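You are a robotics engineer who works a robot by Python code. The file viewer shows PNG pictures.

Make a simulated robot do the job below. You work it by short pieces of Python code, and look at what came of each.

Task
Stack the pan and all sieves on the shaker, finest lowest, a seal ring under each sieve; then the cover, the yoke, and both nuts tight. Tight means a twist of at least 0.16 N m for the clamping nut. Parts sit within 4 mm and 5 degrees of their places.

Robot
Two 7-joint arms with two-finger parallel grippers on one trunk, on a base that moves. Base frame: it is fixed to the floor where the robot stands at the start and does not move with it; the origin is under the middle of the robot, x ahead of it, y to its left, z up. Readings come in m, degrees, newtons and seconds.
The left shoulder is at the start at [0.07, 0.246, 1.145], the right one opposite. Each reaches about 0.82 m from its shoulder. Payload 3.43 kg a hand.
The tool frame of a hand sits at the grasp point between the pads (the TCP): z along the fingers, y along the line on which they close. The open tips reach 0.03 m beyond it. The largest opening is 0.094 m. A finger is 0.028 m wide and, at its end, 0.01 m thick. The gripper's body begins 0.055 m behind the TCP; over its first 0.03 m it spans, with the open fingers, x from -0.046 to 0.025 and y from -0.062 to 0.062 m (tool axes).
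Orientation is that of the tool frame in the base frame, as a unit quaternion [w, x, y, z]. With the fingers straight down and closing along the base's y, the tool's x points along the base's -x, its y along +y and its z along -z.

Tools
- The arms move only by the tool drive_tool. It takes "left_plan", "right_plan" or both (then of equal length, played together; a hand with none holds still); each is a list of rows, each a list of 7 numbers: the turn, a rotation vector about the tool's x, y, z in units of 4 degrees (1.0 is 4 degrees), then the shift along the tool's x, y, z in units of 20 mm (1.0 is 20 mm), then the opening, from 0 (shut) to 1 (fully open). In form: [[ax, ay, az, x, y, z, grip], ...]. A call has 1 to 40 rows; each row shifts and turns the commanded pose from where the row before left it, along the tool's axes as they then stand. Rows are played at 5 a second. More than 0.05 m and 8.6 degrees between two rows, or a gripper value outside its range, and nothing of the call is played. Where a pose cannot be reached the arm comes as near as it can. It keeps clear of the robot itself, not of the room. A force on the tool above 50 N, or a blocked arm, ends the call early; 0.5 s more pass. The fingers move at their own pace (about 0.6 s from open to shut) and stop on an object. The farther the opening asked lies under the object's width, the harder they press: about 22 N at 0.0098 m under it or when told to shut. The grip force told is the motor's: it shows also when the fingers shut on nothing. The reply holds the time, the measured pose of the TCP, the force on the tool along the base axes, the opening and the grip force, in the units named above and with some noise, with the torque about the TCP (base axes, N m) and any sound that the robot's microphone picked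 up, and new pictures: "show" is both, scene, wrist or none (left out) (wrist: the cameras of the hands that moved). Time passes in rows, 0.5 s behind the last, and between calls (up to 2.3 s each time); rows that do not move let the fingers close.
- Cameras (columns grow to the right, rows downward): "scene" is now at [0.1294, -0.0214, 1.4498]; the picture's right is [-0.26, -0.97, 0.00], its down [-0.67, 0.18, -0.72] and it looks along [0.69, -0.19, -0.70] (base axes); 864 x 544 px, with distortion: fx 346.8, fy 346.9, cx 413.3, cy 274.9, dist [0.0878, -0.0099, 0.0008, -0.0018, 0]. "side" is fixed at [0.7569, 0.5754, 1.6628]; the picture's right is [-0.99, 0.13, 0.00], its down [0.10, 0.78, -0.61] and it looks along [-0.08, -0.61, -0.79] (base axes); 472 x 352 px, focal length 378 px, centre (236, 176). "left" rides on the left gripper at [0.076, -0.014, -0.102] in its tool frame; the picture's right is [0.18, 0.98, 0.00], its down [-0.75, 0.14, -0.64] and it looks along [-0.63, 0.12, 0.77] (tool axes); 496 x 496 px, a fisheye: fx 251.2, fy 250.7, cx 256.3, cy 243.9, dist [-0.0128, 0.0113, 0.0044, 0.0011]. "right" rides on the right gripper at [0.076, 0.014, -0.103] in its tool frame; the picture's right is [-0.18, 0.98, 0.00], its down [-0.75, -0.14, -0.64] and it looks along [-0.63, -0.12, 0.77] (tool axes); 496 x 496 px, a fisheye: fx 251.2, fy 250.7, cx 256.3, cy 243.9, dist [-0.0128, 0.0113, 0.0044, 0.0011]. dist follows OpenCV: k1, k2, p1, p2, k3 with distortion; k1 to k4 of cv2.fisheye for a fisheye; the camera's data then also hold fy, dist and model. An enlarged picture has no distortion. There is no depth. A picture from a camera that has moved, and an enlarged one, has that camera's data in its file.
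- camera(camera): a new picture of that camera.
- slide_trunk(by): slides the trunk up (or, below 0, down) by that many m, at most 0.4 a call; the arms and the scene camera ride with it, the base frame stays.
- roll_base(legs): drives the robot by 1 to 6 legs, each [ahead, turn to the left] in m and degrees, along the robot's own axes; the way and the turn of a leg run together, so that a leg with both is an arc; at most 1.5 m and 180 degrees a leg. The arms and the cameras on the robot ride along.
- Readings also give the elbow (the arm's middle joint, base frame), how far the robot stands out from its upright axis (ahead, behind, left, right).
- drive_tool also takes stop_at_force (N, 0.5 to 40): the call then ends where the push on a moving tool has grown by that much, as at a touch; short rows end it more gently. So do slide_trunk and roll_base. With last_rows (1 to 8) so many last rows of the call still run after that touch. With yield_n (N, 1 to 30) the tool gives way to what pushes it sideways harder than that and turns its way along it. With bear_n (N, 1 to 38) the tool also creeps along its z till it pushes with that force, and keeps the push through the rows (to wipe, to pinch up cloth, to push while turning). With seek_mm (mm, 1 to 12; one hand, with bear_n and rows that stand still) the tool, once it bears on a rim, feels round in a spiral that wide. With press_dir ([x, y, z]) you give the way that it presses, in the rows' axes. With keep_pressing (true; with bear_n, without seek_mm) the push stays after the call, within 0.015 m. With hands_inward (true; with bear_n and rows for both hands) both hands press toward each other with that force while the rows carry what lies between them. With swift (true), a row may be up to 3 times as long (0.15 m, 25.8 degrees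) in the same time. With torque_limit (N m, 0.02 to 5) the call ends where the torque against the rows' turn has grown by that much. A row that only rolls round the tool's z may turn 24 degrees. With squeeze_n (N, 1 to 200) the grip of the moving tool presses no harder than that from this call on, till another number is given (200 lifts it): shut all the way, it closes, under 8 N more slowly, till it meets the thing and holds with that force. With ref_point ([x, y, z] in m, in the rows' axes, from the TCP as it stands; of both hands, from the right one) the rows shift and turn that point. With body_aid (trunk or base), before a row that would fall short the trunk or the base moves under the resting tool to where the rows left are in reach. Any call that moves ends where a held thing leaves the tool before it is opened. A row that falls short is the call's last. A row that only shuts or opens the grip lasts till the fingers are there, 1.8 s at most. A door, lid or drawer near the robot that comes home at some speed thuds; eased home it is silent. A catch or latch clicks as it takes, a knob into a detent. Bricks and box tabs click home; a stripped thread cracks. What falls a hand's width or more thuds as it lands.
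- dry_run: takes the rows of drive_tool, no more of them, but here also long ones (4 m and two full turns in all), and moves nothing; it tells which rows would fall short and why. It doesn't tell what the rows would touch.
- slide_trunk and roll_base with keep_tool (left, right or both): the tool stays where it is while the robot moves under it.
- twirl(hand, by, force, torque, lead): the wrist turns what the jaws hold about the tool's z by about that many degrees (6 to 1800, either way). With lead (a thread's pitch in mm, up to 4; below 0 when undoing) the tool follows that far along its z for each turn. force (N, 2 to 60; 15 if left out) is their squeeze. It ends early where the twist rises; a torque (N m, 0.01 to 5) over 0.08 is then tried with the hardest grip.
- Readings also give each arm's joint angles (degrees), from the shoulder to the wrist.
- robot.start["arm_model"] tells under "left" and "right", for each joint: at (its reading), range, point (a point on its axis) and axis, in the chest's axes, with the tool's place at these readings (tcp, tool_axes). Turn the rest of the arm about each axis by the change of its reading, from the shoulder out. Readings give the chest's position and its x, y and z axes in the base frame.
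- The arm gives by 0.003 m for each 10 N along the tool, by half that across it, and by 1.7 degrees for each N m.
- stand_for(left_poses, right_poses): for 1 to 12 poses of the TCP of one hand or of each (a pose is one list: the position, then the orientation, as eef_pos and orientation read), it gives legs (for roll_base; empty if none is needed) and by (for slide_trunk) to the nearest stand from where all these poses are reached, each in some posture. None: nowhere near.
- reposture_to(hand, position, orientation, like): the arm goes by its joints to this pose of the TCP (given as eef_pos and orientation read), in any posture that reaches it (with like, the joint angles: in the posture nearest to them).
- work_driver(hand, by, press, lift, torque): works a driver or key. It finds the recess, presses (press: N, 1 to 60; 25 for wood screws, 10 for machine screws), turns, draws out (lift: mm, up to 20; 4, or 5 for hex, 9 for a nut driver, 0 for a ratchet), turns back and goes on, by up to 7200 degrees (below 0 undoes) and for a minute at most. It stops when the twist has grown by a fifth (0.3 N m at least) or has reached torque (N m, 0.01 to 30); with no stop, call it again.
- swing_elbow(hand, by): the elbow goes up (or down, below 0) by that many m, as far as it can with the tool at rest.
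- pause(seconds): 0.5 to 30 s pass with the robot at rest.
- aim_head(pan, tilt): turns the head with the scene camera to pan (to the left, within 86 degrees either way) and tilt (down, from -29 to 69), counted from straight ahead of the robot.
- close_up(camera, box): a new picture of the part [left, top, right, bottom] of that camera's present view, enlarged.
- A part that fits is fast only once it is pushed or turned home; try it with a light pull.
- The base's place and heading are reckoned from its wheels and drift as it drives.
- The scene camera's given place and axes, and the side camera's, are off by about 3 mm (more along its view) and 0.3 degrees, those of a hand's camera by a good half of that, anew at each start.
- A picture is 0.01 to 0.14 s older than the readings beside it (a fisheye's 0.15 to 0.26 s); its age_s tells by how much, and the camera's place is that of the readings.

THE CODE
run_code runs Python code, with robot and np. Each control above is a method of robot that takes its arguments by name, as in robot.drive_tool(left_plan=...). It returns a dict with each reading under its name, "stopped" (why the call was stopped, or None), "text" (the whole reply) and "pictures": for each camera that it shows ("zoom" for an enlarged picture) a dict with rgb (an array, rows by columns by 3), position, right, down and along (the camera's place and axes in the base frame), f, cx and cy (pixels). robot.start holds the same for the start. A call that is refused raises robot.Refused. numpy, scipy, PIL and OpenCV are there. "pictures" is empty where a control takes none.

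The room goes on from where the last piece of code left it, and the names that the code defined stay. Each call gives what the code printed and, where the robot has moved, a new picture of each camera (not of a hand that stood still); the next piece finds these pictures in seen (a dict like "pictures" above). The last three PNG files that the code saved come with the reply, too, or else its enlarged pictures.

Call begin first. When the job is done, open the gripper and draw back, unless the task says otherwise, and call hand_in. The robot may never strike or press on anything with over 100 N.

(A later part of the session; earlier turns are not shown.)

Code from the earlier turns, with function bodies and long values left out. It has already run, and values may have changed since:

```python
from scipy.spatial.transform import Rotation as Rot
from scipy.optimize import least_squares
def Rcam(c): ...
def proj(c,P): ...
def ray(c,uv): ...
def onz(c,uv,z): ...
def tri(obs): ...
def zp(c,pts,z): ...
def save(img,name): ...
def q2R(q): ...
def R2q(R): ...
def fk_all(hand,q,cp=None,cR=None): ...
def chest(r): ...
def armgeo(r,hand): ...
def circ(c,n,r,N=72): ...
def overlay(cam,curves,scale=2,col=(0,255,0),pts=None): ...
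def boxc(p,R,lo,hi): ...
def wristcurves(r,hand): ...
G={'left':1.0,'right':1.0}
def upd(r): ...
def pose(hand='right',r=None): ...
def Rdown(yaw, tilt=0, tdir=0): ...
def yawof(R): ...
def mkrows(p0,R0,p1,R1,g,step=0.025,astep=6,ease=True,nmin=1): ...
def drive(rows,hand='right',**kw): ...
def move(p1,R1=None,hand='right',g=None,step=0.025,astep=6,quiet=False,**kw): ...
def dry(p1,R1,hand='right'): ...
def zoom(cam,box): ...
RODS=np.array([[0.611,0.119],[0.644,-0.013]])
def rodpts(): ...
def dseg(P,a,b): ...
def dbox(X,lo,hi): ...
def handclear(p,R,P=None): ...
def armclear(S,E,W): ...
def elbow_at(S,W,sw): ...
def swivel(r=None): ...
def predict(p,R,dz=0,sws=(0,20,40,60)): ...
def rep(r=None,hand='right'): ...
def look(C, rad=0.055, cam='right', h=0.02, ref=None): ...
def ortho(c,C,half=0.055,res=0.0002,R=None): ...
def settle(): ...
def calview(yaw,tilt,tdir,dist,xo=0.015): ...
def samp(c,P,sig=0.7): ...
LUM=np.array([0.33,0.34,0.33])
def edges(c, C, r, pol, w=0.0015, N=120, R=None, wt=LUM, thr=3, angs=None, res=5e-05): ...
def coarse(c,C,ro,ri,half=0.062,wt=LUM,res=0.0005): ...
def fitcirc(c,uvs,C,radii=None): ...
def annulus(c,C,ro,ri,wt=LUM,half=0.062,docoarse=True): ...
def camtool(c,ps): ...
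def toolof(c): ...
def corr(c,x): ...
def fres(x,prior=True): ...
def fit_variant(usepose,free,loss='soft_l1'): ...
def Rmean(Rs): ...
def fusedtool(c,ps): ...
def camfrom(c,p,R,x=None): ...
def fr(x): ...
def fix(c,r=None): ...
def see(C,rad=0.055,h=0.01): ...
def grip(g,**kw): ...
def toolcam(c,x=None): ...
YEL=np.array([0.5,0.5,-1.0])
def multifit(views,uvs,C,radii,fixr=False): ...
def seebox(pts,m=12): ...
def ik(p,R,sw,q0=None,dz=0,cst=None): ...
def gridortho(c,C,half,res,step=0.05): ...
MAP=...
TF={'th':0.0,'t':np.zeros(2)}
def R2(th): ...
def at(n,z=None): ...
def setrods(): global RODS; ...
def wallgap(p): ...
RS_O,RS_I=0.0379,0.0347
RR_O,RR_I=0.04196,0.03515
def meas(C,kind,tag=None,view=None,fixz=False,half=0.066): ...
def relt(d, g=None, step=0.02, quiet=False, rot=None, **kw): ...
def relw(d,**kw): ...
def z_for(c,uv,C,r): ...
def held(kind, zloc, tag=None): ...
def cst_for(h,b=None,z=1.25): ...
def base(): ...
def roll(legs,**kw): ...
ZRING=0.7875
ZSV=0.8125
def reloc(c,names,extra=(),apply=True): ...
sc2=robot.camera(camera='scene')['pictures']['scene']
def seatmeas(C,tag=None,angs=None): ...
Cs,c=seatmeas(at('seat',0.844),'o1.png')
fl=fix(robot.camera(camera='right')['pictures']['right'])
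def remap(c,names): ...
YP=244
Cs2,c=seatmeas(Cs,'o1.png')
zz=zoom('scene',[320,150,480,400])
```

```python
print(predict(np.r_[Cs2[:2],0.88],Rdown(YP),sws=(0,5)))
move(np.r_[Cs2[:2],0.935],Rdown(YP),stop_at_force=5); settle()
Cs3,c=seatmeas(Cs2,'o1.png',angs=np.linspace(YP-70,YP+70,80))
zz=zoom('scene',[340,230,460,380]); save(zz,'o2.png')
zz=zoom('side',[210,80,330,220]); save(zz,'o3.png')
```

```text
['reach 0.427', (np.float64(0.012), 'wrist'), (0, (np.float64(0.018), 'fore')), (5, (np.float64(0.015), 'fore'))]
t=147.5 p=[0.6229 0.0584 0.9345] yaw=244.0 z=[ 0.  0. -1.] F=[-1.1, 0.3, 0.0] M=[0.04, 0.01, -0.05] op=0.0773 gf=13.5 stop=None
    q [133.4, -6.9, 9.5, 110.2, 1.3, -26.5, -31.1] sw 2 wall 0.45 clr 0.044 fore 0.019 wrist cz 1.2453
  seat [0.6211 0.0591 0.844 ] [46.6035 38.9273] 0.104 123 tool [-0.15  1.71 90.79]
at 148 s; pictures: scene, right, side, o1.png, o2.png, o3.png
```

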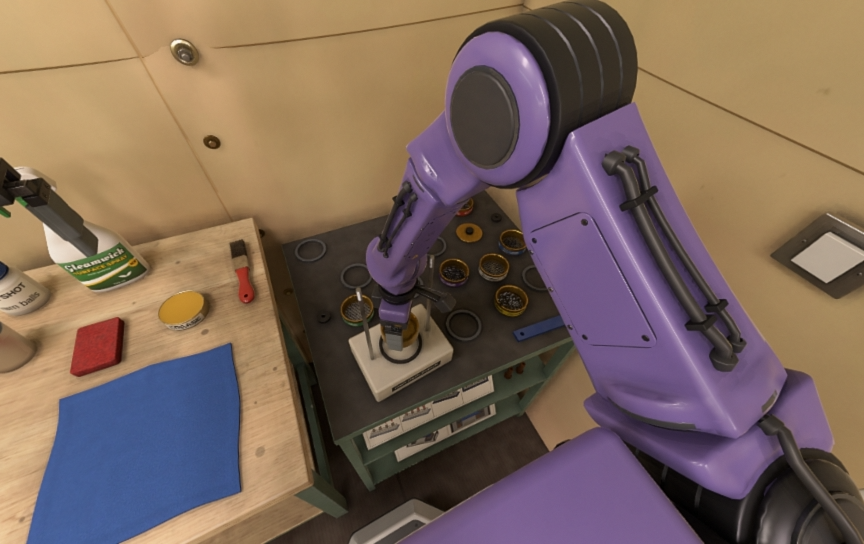

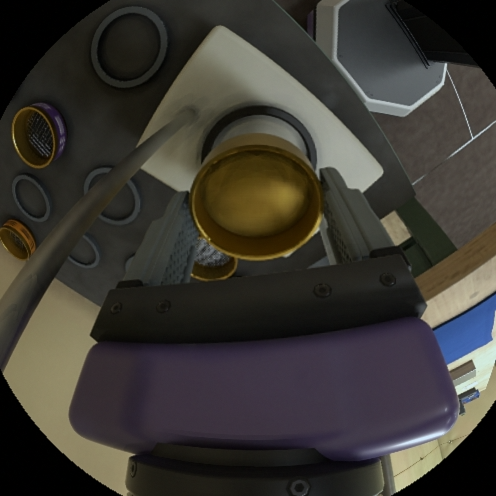

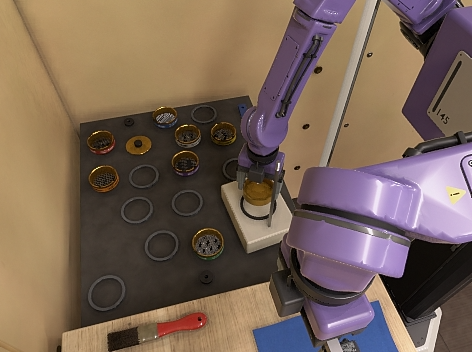

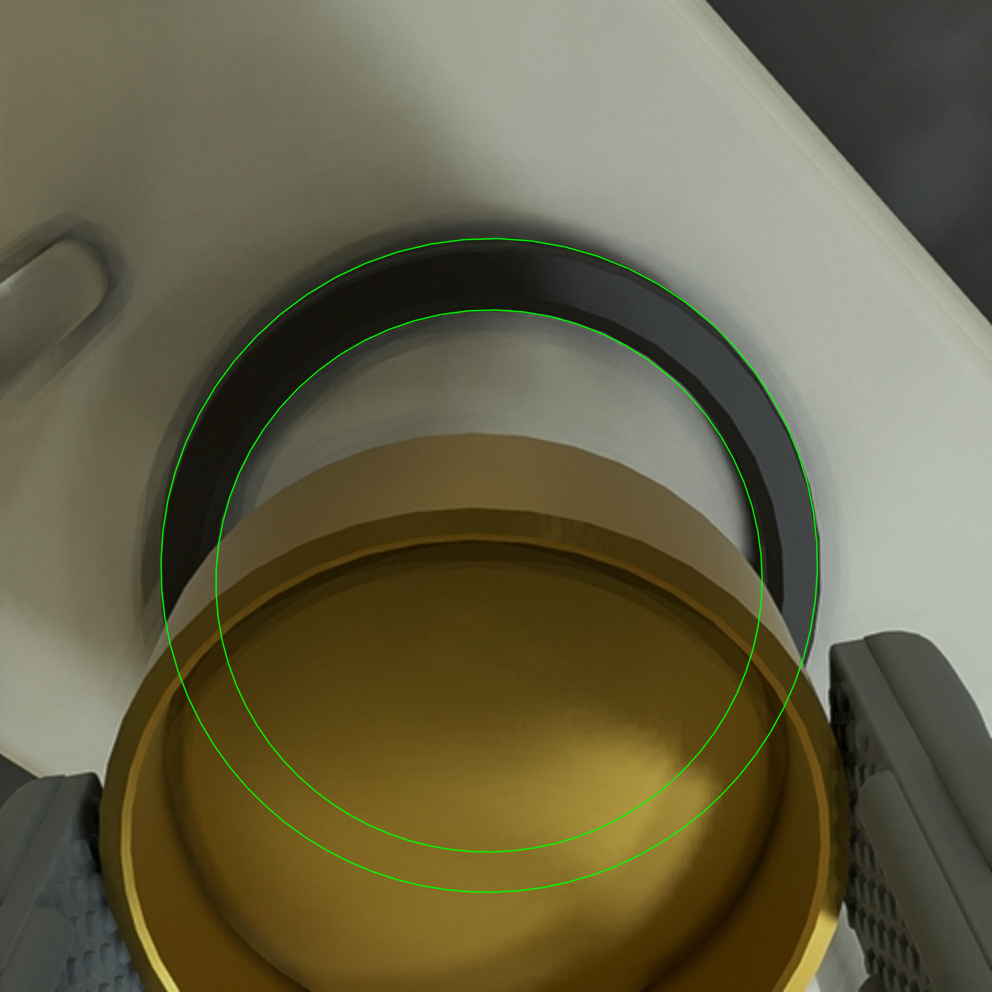

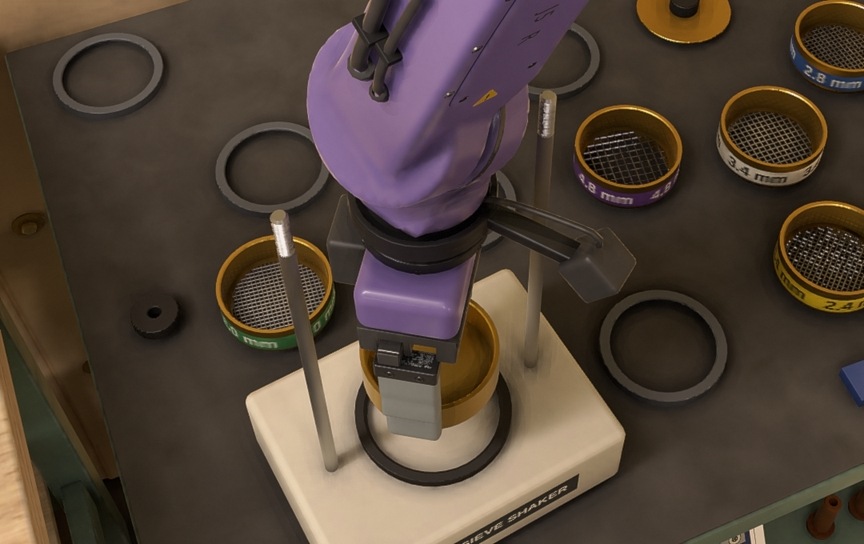

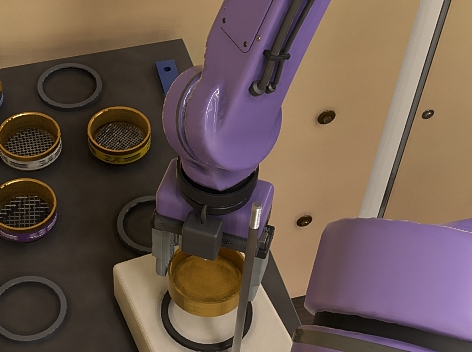

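```python
relt([0.0,0.0017,0.040],stop_at_force=4); settle()
Cs4,c=seatmeas(Cs3,'o1.png',angs=np.linspace(YP-55,YP+55,80))
zz=zoom('scene',[350,240,450,370]); save(zz,'o2.png')
```

```text
t=150.2 p=[0.6195 0.059  0.8943] yaw=244.0 z=[-0.003  0.001 -1.   ] F=[0.2, 0.4, -1.3] M=[0.0, 0.0, 0.0] op=0.0773 gf=13.0 stop=None
    q [126.7, -8.3, 8.5, 107.3, -0.1, -22.0, -31.8] sw 2 wall 0.46 clr 0.022 fore 0.012 wrist cz 1.2453
  seat [0.6193 0.0576 0.844 ] [45.2925 38.3404] 0.049 44 tool [ 1.65 -0.45 51.14]
at 151 s; pictures: scene, right, side, o1.png, o2.png
```

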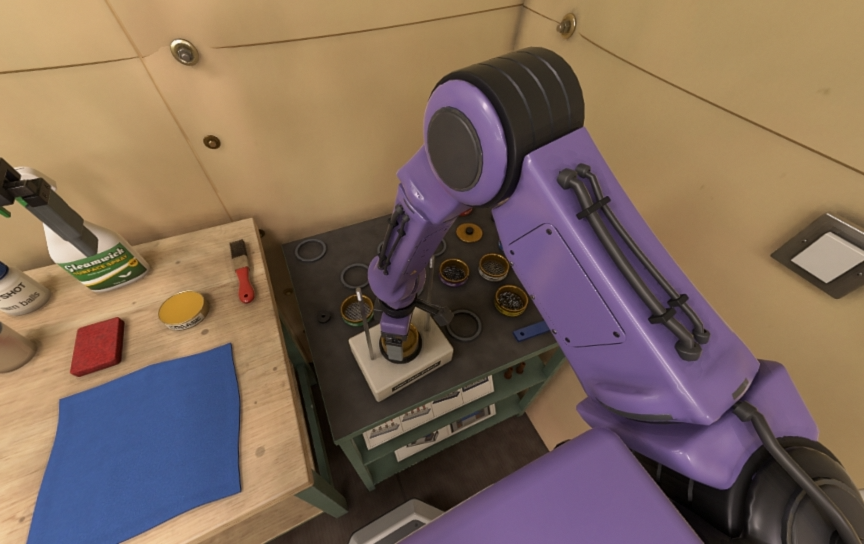

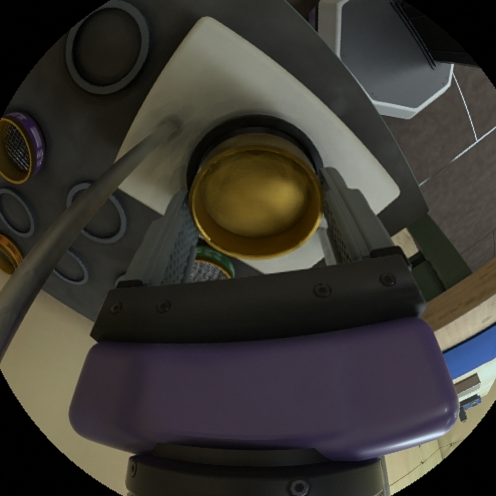

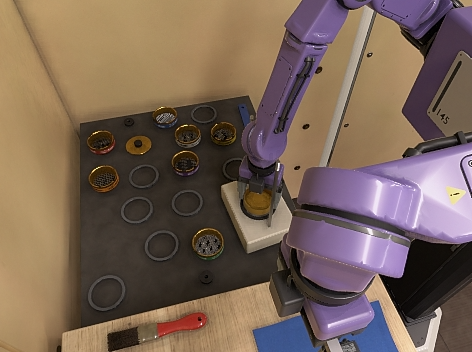

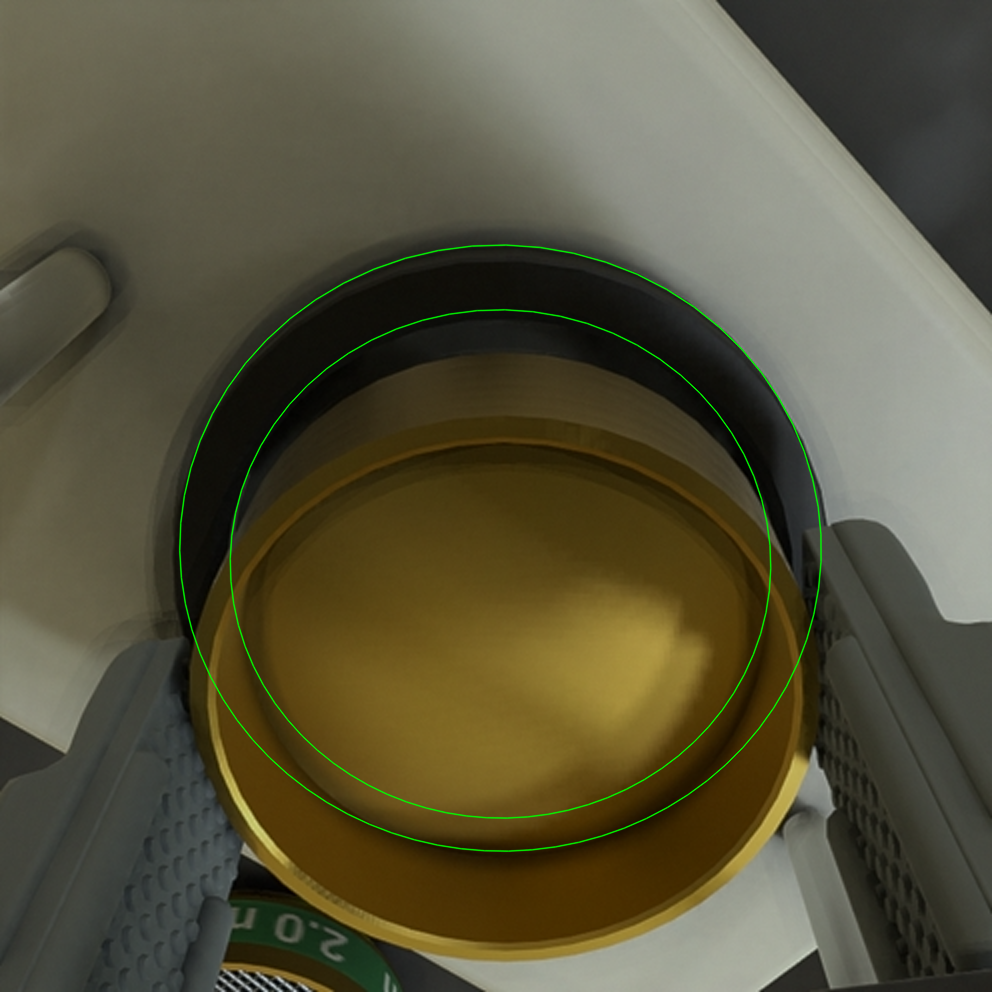

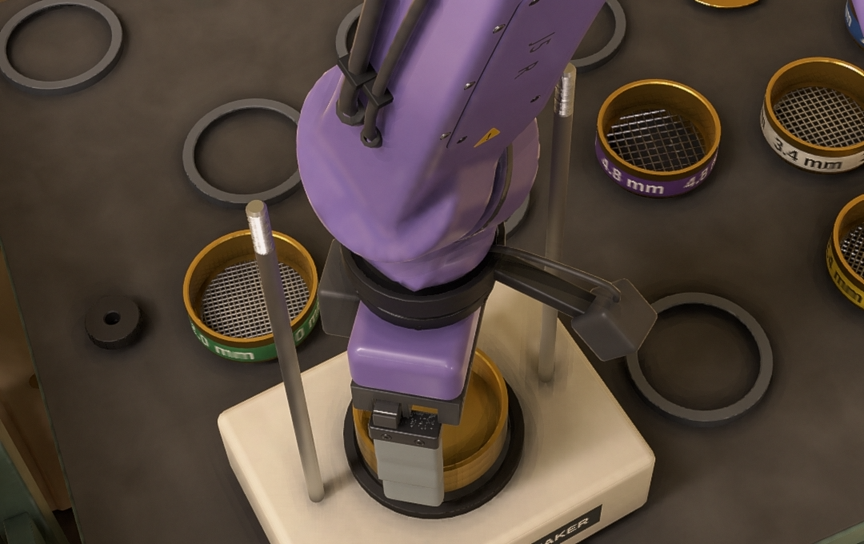

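```python
relt([0.0006,-0.0003,0.002]);
def down(d,f=3,step=0.001,g=None):
    n=int(round(d/step)); g=G['right'] if g is None else g
    R=pose()[1]; v=np.array([0,0,1.])
    r=drive([[0,0,0]+list(v*step/0.02)+[g]]*n,stop_at_force=f); rep(r); return r
down(0.02)
settle(); rep()
c=see(np.r_[Cs3[:2],0.86],0.055,0.02); save(c,'o1.png')
zz=zoom('scene',[360,290,440,380]); save(zz,'o2.png')
```

```text
t=151.6 p=[0.6214 0.059  0.8927] yaw=244.0 z=[-0.001  0.002 -1.   ] F=[-0.2, 0.1, -1.1] M=[0.01, -0.02, 0.04] op=0.0773 gf=12.8 stop=None
    q [126.2, -8.4, 8.4, 107.0, -0.2, -21.8, -31.9] sw 2 wall 0.45 clr 0.021 fore 0.012 wrist cz 1.2453
t=154.4 p=[0.6198 0.0582 0.8827] yaw=244.0 z=[-0.003  0.001 -1.   ] F=[-0.1, -0.4, 0.0] M=[0.02, 0.06, 0.01] op=0.0773 gf=12.8 stop=stopped in row 12 (right hand): the force on the tool changed by as much as was asked; the commanded pose now lies on the row's line, as far along as the tool got
    q [124.4, -8.7, 8.1, 106.1, -0.5, -20.7, -32.1] sw 2 wall 0.46 clr 0.017 fore 0.013 wrist cz 1.2453
    TEXT: ["stopped in row 12 (right hand): the force on the tool changed by as much as was asked; the commanded pose now lies on the row's line, as far along as the tool got"]
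t=155.0 p=[0.6199 0.0583 0.8827] yaw=244.0 z=[-0.003  0.001 -1.   ] F=[-1.2, -1.9, 0.2] M=[-0.04, 0.03, 0.04] op=0.0773 gf=13.0 stop=None
    q [124.3, -8.8, 8.1, 106.0, -0.5, -20.9, -32.0] sw 2 wall 0.46 clr 0.017 fore 0.013 wrist cz 1.2453
at 155 s; pictures: scene, right, side, o1.png, o2.png
```

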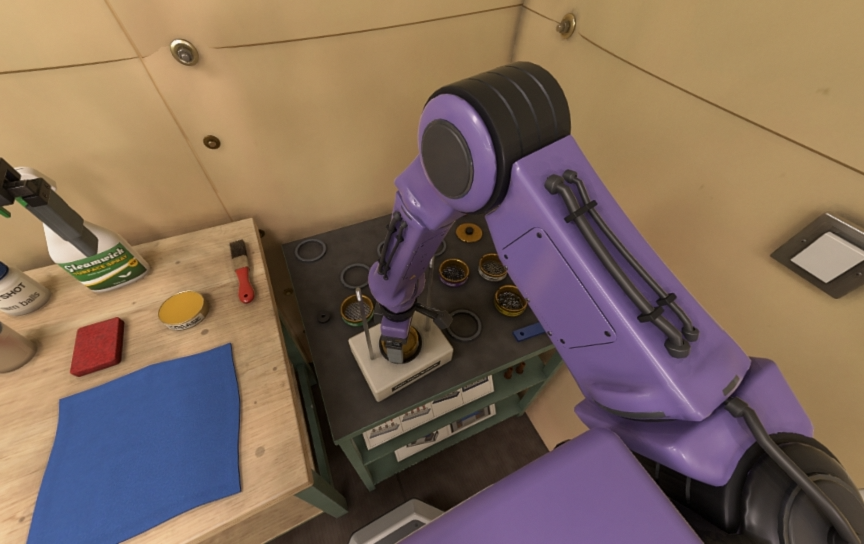

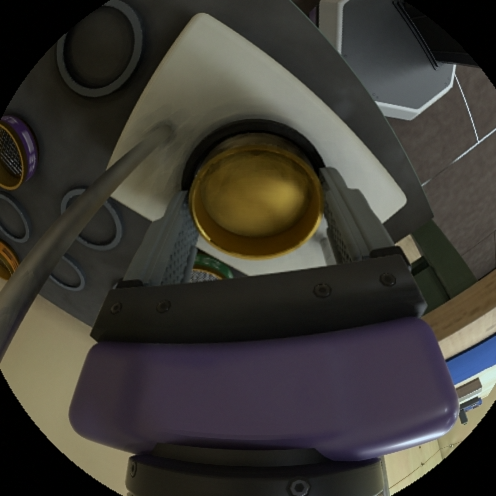

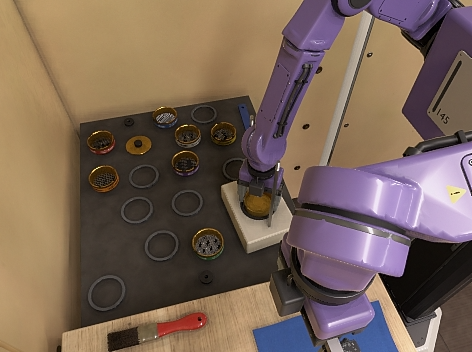

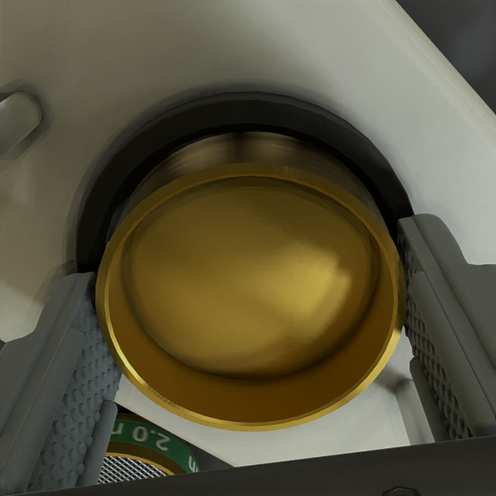

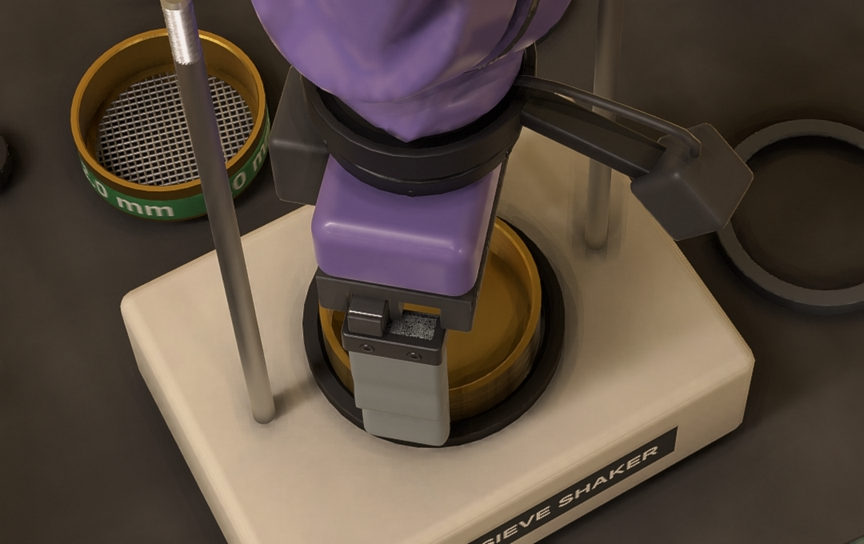

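```python
relt([0.0007,0,0])
down(0.006,f=6,step=0.0005); settle(); rep()
```

```text
t=155.4 p=[0.6199 0.0583 0.8829] yaw=244.0 z=[-0.003  0.001 -1.   ] F=[-0.9, -1.1, -1.2] M=[-0.02, -0.02, 0.0] op=0.0773 gf=12.7 stop=None
    q [124.4, -8.8, 8.1, 106.1, -0.5, -20.8, -31.9] sw 2 wall 0.46 clr 0.018 fore 0.013 wrist cz 1.2453
t=157.2 p=[0.6198 0.0582 0.8827] yaw=244.0 z=[-0.001  0.002 -1.   ] F=[-0.9, -0.1, -0.5] M=[0.01, 0.02, 0.03] op=0.0773 gf=13.1 stop=stopped in row 7 (right hand): the force on the tool changed by as much as was asked; the commanded pose now lies on the row's line, as far along as the tool got
    q [124.4, -8.7, 8.1, 106.1, -0.6, -20.7, -32.0] sw 2 wall 0.45 clr 0.017 fore 0.013 wrist cz 1.2452
    TEXT: ["stopped in row 7 (right hand): the force on the tool changed by as much as was asked; the commanded pose now lies on the row's line, as far along as the tool got"]
t=157.8 p=[0.6198 0.0582 0.8827] yaw=244.0 z=[-0.001  0.002 -1.   ] F=[0.2, -0.6, 0.1] M=[0.02, 0.04, -0.03] op=0.0773 gf=12.8 stop=None
    q [124.3, -8.6, 8.1, 106.1, -0.6, -20.7, -32.0] sw 2 wall 0.45 clr 0.017 fore 0.013 wrist cz 1.2453
at 158 s; pictures: scene, side
```

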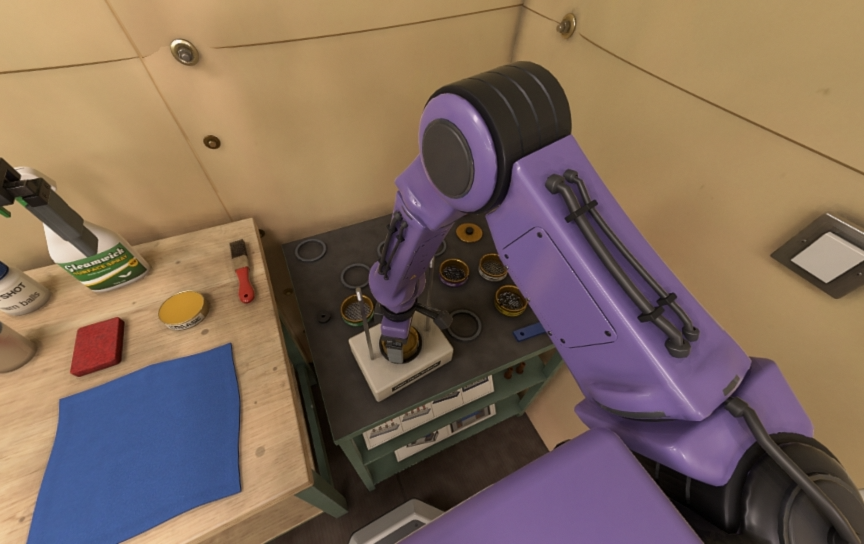

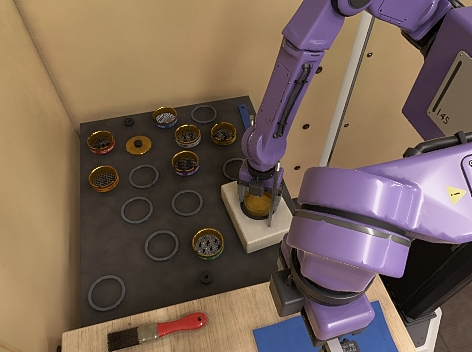

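```python
def release(op):
    r=grip(op/0.094); settle(); rep()
release(0.088)
held('sieve',0.018)
relt([0,0,-0.05],step=0.012); settle()
x,loc,c=meas(np.r_[Cs3[:2],0.8645],'sieve')
save(ortho(c,x,0.058,0.00014),'o1.png')
save(overlay(c,[circ([x[0],x[1],z],[0,0,1],r) for z,r in ((0.8485,0.046),(0.8485,0.041))],scale=2),'o3.png')
zz=zoom('scene',[360,300,440,380]); save(zz,'o2.png')
```

```text
t=159.0 p=[0.62   0.0583 0.8826] yaw=244.0 z=[-0.003  0.001 -1.   ] F=[0.2, -0.7, -0.4] M=[-0.01, -0.01, -0.01] op=0.0886 gf=0.0 stop=None
    q [124.3, -8.6, 8.1, 106.1, -0.6, -20.7, -32.0] sw 2 wall 0.45 clr 0.017 fore 0.013 wrist cz 1.2453
  held sieve: level fit [-0.15  0.1  18.15] e=0.040 n=239; free fit [-0.1   0.13 17.95] lean x,y [-0.32  0.05] e=0.034
t=160.9 p=[0.6183 0.058  0.9338] yaw=244.0 z=[-0.001  0.002 -1.   ] F=[-0.1, 1.4, -0.4] M=[-0.02, -0.03, -0.02] op=0.0886 gf=0.1 stop=None
    q [133.5, -7.0, 9.8, 110.7, 0.7, -26.1, -30.6] sw 2 wall 0.45 clr 0.046 fore 0.015 box cz 1.2453
  meas sieve: C=[0.6193 0.0592 0.8656] (at given z [0.6195 0.0595], r 38.18 35.06) e=0.104/0.048 n=229 tool=[-0.77 -0.51 67.93]
at 161 s; pictures: scene, right, side, o1.png, o3.png, o2.png
```

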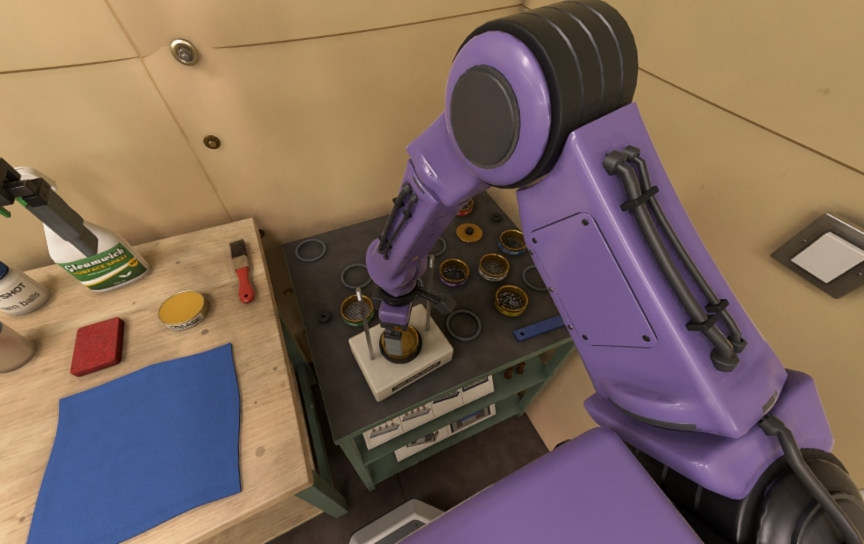

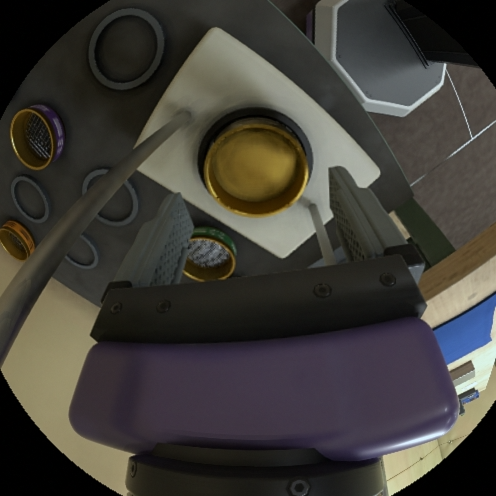

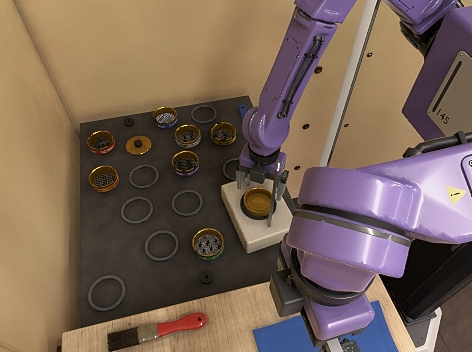

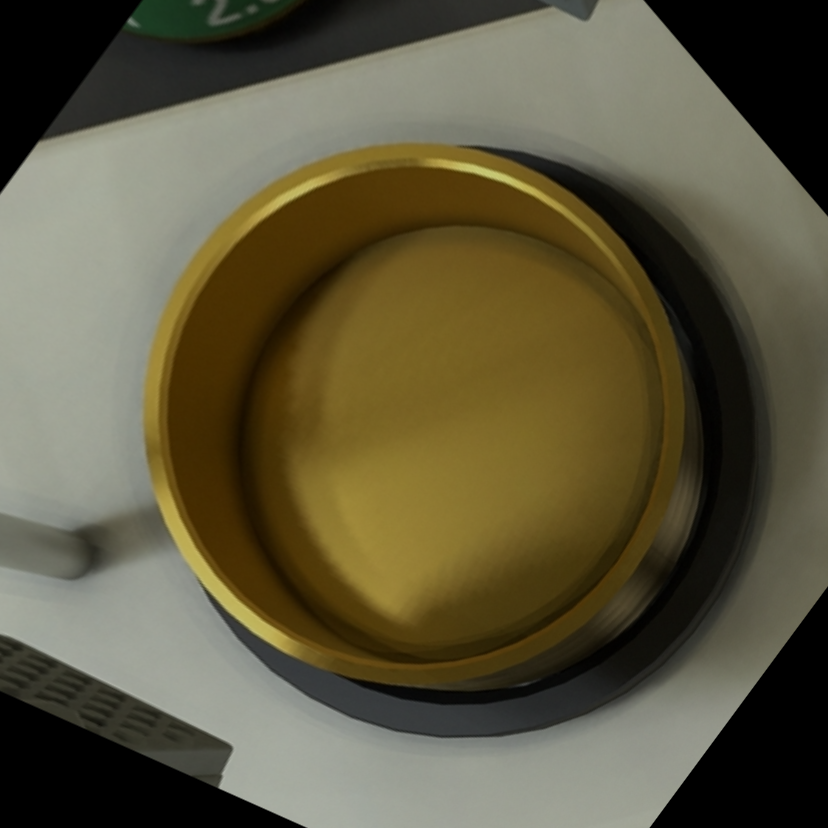

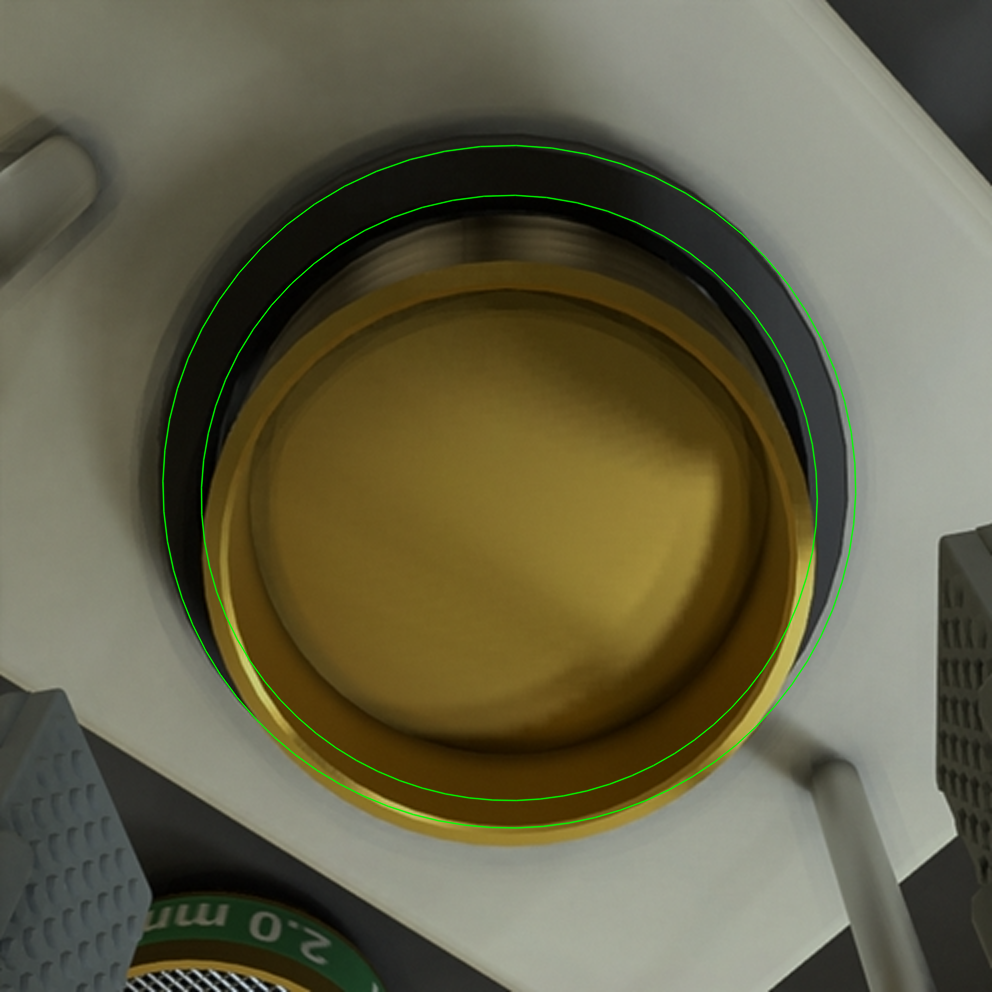

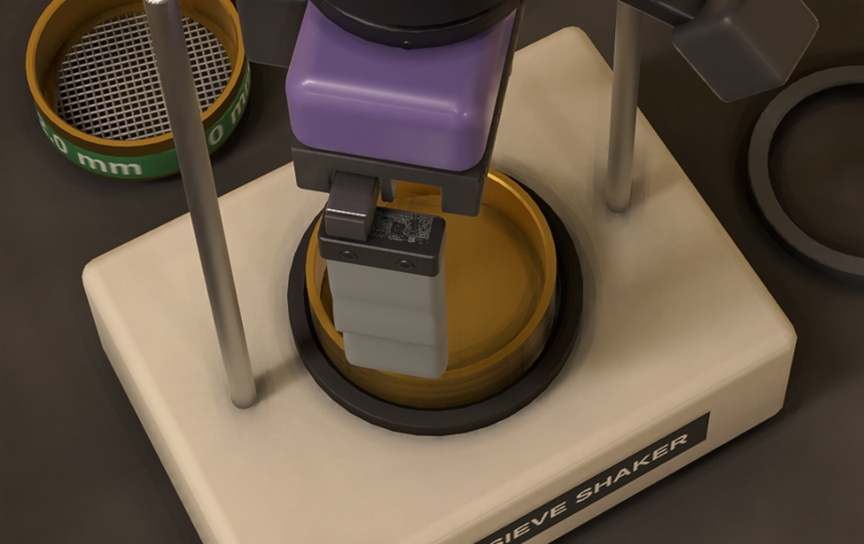

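```python
STK=dict(C=np.array([0.6195,0.0590]),z=0.865)
ZTOP=1.155
def exit_stack():
    p,R=pose(); r=move(np.r_[STK['C'],ZTOP],Rdown(YP+TF['th']),stop_at_force=6,quiet=True)
    rep(); assert not r['stopped']
def path_ok(p1,R1,n=12,sw=None):
    p0,R0=pose(); rv=Rot.from_matrix(R0.T@R1).as_rotvec(); s0,S,_,_=swivel(); sw=s0 if sw is None else sw; mh=ma=1; mw=1
    for s in np.linspace(0,1,n):
        p=p0+(np.array(p1)-p0)*s; R=R0@Rot.from_rotvec(rv*s).as_matrix(); W=p-R[:,2]*0.19
        mh=min(mh,handclear(p,R)[0])
        for d in (-12,0,12):
            E=elbow_at(S,W,sw+d)
            if E is None: return 'out of reach'
            ma=min(ma,armclear(S,E,W)[0]); mw=min(mw,wallgap(E))
    return float(mh),float(ma),round(float(mw),3)
def go(p1,R1,minc=0.02,**kw):
    ok=path_ok(p1,R1); print('  path',ok)
    assert ok!='out of reach' and ok[0]>=minc and ok[1]>=minc-0.005 and ok[2]>0.11, 'too close'
    t=dry(p1,R1); assert t.startswith('every row'), t
    r=move(p1,R1,**kw); assert not r['stopped'] and 'out of reach' not in r['text']
    return r
exit_stack()
go(at('F',ZTOP),Rdown(244),minc=0.02,g=1.0)
go(at('F',0.87),Rdown(244)); settle()
x,loc,c=meas(at('F',ZRING),'ring','o1.png')
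```

```text
t=170.8 p=[0.619  0.0595 1.1519] yaw=243.5 z=[ 0.002  0.001 -1.   ] F=[0.8, 0.4, 0.5] M=[-0.02, 0.03, -0.03] op=0.0886 gf=0.0 stop=None
    q [165.0, 0.8, 14.5, 112.2, 11.5, -62.6, -19.9] sw 4 wall 0.41 clr 0.229 fore 0.041 fing cz 1.2453
  path (0.023, 0.222, 0.318)
t=173.0 p=[ 0.6594 -0.109   1.1584] yaw=244.0 z=[-0.     0.004 -1.   ] F=[0.0, -0.5, 0.7] M=[-0.01, 0.0, -0.02] op=0.094 gf=0.0 stop=None
    q [166.4, 15.4, -5.6, 109.3, 2.0, -66.1, -36.7] sw 13 wall 0.33 clr 0.243 fore 0.071 fing cz 1.2453
  path (0.048, 0.047, 0.26)
t=176.3 p=[ 0.6535 -0.1092  0.8701] yaw=244.0 z=[ 0.004  0.    -1.   ] F=[0.5, 0.8, 0.2] M=[-0.02, 0.0, 0.0] op=0.094 gf=0.0 stop=None
    q [122.2, 16.7, -2.9, 103.6, -15.3, -21.0, -45.3] sw 7 wall 0.32 clr 0.052 fore 0.048 box cz 1.2453
  meas ring: C=[ 0.6563 -0.1087  0.7877] (at given z [ 0.6563 -0.1087], r 42.06 35.06) e=0.062/0.080 n=236 tool=[-1.61 -1.64 82.08]
at 177 s; pictures: scene, right, side, o1.png
```

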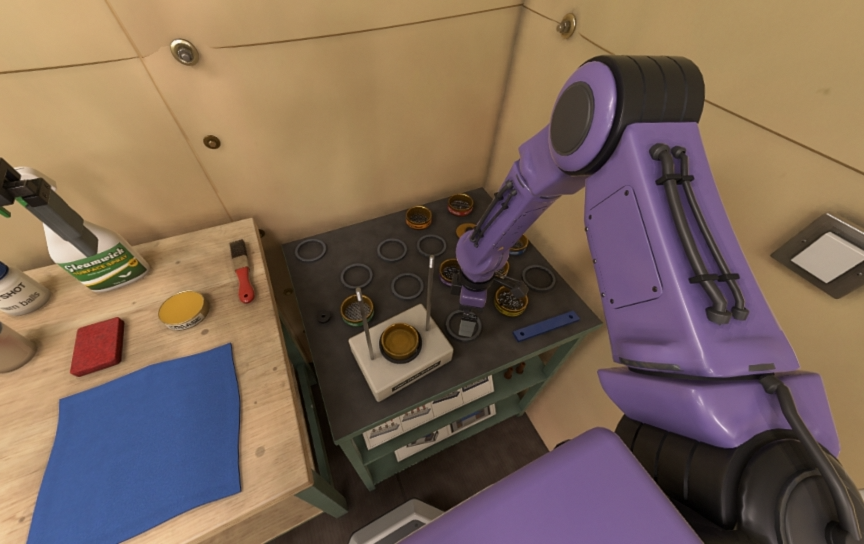

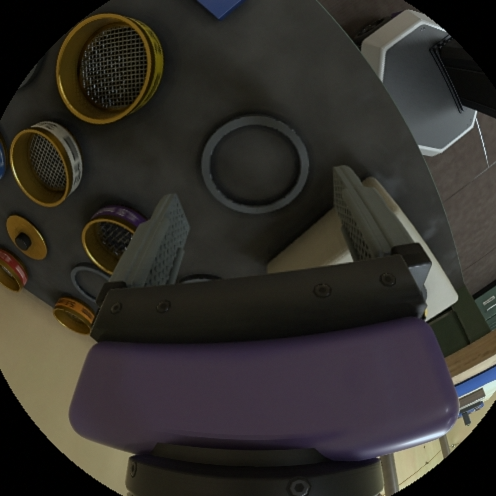

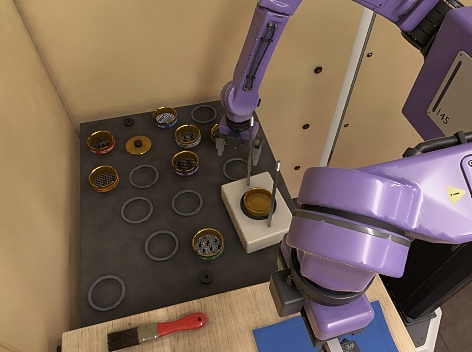

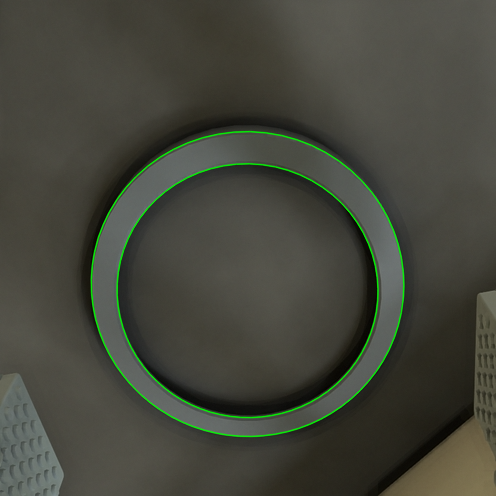

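```python
def level_rot():
    # small turn (deg, tool axes) that would set the tool upright
    p,R=pose(); v=R.T@np.array([0,0,-1.]); return np.degrees(np.cross([0,0,1.],v))
relt([loc[0],loc[1],loc[2]-0.037],stop_at_force=4); settle()
x,loc,c=meas(x,'ring')
relt([loc[0],loc[1],0.003]); settle()
x,loc,c=meas(x,'ring')
down(0.016,f=3); settle()
x,loc,c=meas(x,'ring','o1.png')
```

```text
t=179.4 p=[ 0.6568 -0.1081  0.8247] yaw=244.0 z=[ 0.006 -0.001 -1.   ] F=[0.3, 0.5, -0.2] M=[-0.03, -0.02, 0.0] op=0.094 gf=0.1 stop=None
    q [113.6, 16.7, -1.2, 97.4, -16.0, -18.4, -45.9] sw 6 wall 0.33 clr 0.05 fore 0.048 wrist cz 1.2453
  meas ring: C=[ 0.6558 -0.109   0.7863] (at given z [ 0.6553 -0.1096], r 41.61 34.69) e=0.083/0.082 n=233 tool=[ 0.19  0.76 38.79]
t=180.5 p=[ 0.655  -0.1088  0.8218] yaw=244.0 z=[ 0.004  0.    -1.   ] F=[1.0, -0.9, -0.1] M=[-0.04, 0.0, 0.02] op=0.094 gf=0.2 stop=None
    q [113.0, 16.7, -1.1, 97.2, -16.1, -17.9, -45.9] sw 6 wall 0.33 clr 0.05 fore 0.048 box cz 1.2453
  meas ring: C=[ 0.6558 -0.1088  0.7863] (at given z [ 0.6558 -0.1088], r 42.04 35.06) e=0.089/0.104 n=234 tool=[ 0.03 -0.2  35.66]
t=184.3 p=[ 0.6551 -0.1085  0.8103] yaw=244.0 z=[ 0.001 -0.002 -1.   ] F=[-0.6, -0.2, 1.0] M=[0.01, 0.05, 0.0] op=0.094 gf=0.1 stop=stopped in row 14 (right hand): the force on the tool changed by as much as was asked; the commanded pose now lies on the row's line, as far along as the tool got
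    q [110.7, 16.9, -0.6, 95.5, -16.2, -17.5, -46.1] sw 6 wall 0.32 clr 0.051 fore 0.048 box cz 1.2452
    TEXT: ["stopped in row 14 (right hand): the force on the tool changed by as much as was asked; the commanded pose now lies on the row's line, as far along as the tool got"]
  meas ring: C=[ 0.6557 -0.1081  0.7862] (at given z [ 0.6556 -0.1082], r 42.01 35.04) e=0.094/0.092 n=227 tool=[-0.66  0.02 24.57]
at 185 s; pictures: scene, right, side, o1.png
```

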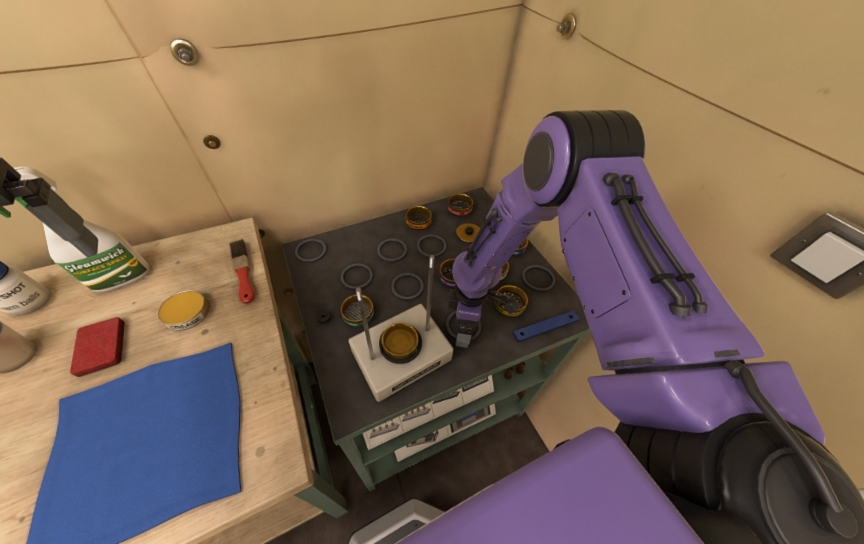

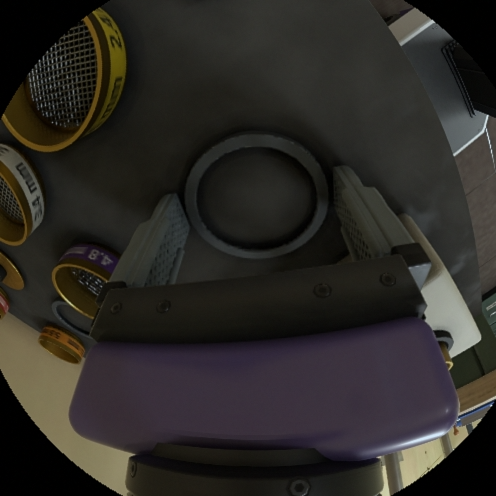

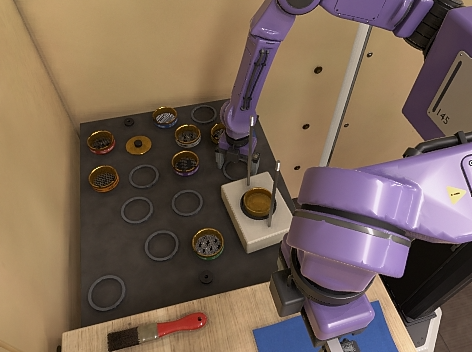

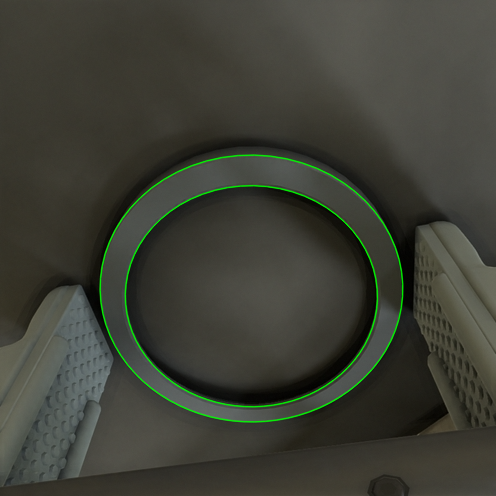

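```python
relt([-0.0005,0,-0.0008])
grip(0.0,squeeze_n=12); settle(); rep()
relt([0,0,-0.02],step=0.006); settle()
HL,nrm,c=held('ring',0.025,'o1.png')
```

```text
t=185.4 p=[ 0.6551 -0.1083  0.8104] yaw=244.0 z=[ 0.004  0.    -1.   ] F=[-0.3, 0.1, 0.0] M=[0.03, -0.01, -0.01] op=0.094 gf=0.1 stop=None
    q [110.9, 16.7, -0.7, 95.7, -16.2, -17.4, -46.0] sw 6 wall 0.33 clr 0.05 fore 0.048 box cz 1.2453
t=186.9 p=[ 0.6563 -0.1082  0.8116] yaw=244.0 z=[ 0.003 -0.008 -1.   ] F=[-0.5, -0.1, 0.0] M=[-0.01, 0.01, -0.05] op=0.0849 gf=10.4 stop=None
    q [110.9, 16.0, -0.9, 95.6, -16.0, -17.7, -45.6] sw 5 wall 0.33 clr 0.048 fore 0.046 wrist cz 1.2453
t=188.5 p=[ 0.6554 -0.1095  0.831 ] yaw=244.0 z=[ 0.003 -0.008 -1.   ] F=[-0.2, -0.1, -0.2] M=[0.02, -0.04, -0.02] op=0.0849 gf=10.8 stop=None
    q [114.9, 16.1, -1.7, 98.6, -15.9, -18.8, -45.3] sw 6 wall 0.33 clr 0.049 fore 0.048 wrist cz 1.2453
  held ring: level fit [ 0.38  0.05 24.58] e=0.132 n=214; free fit [ 0.23 -0.09 25.  ] lean x,y [ 0.76 -0.42] e=0.099
at 189 s; pictures: scene, right, side, o1.png
```

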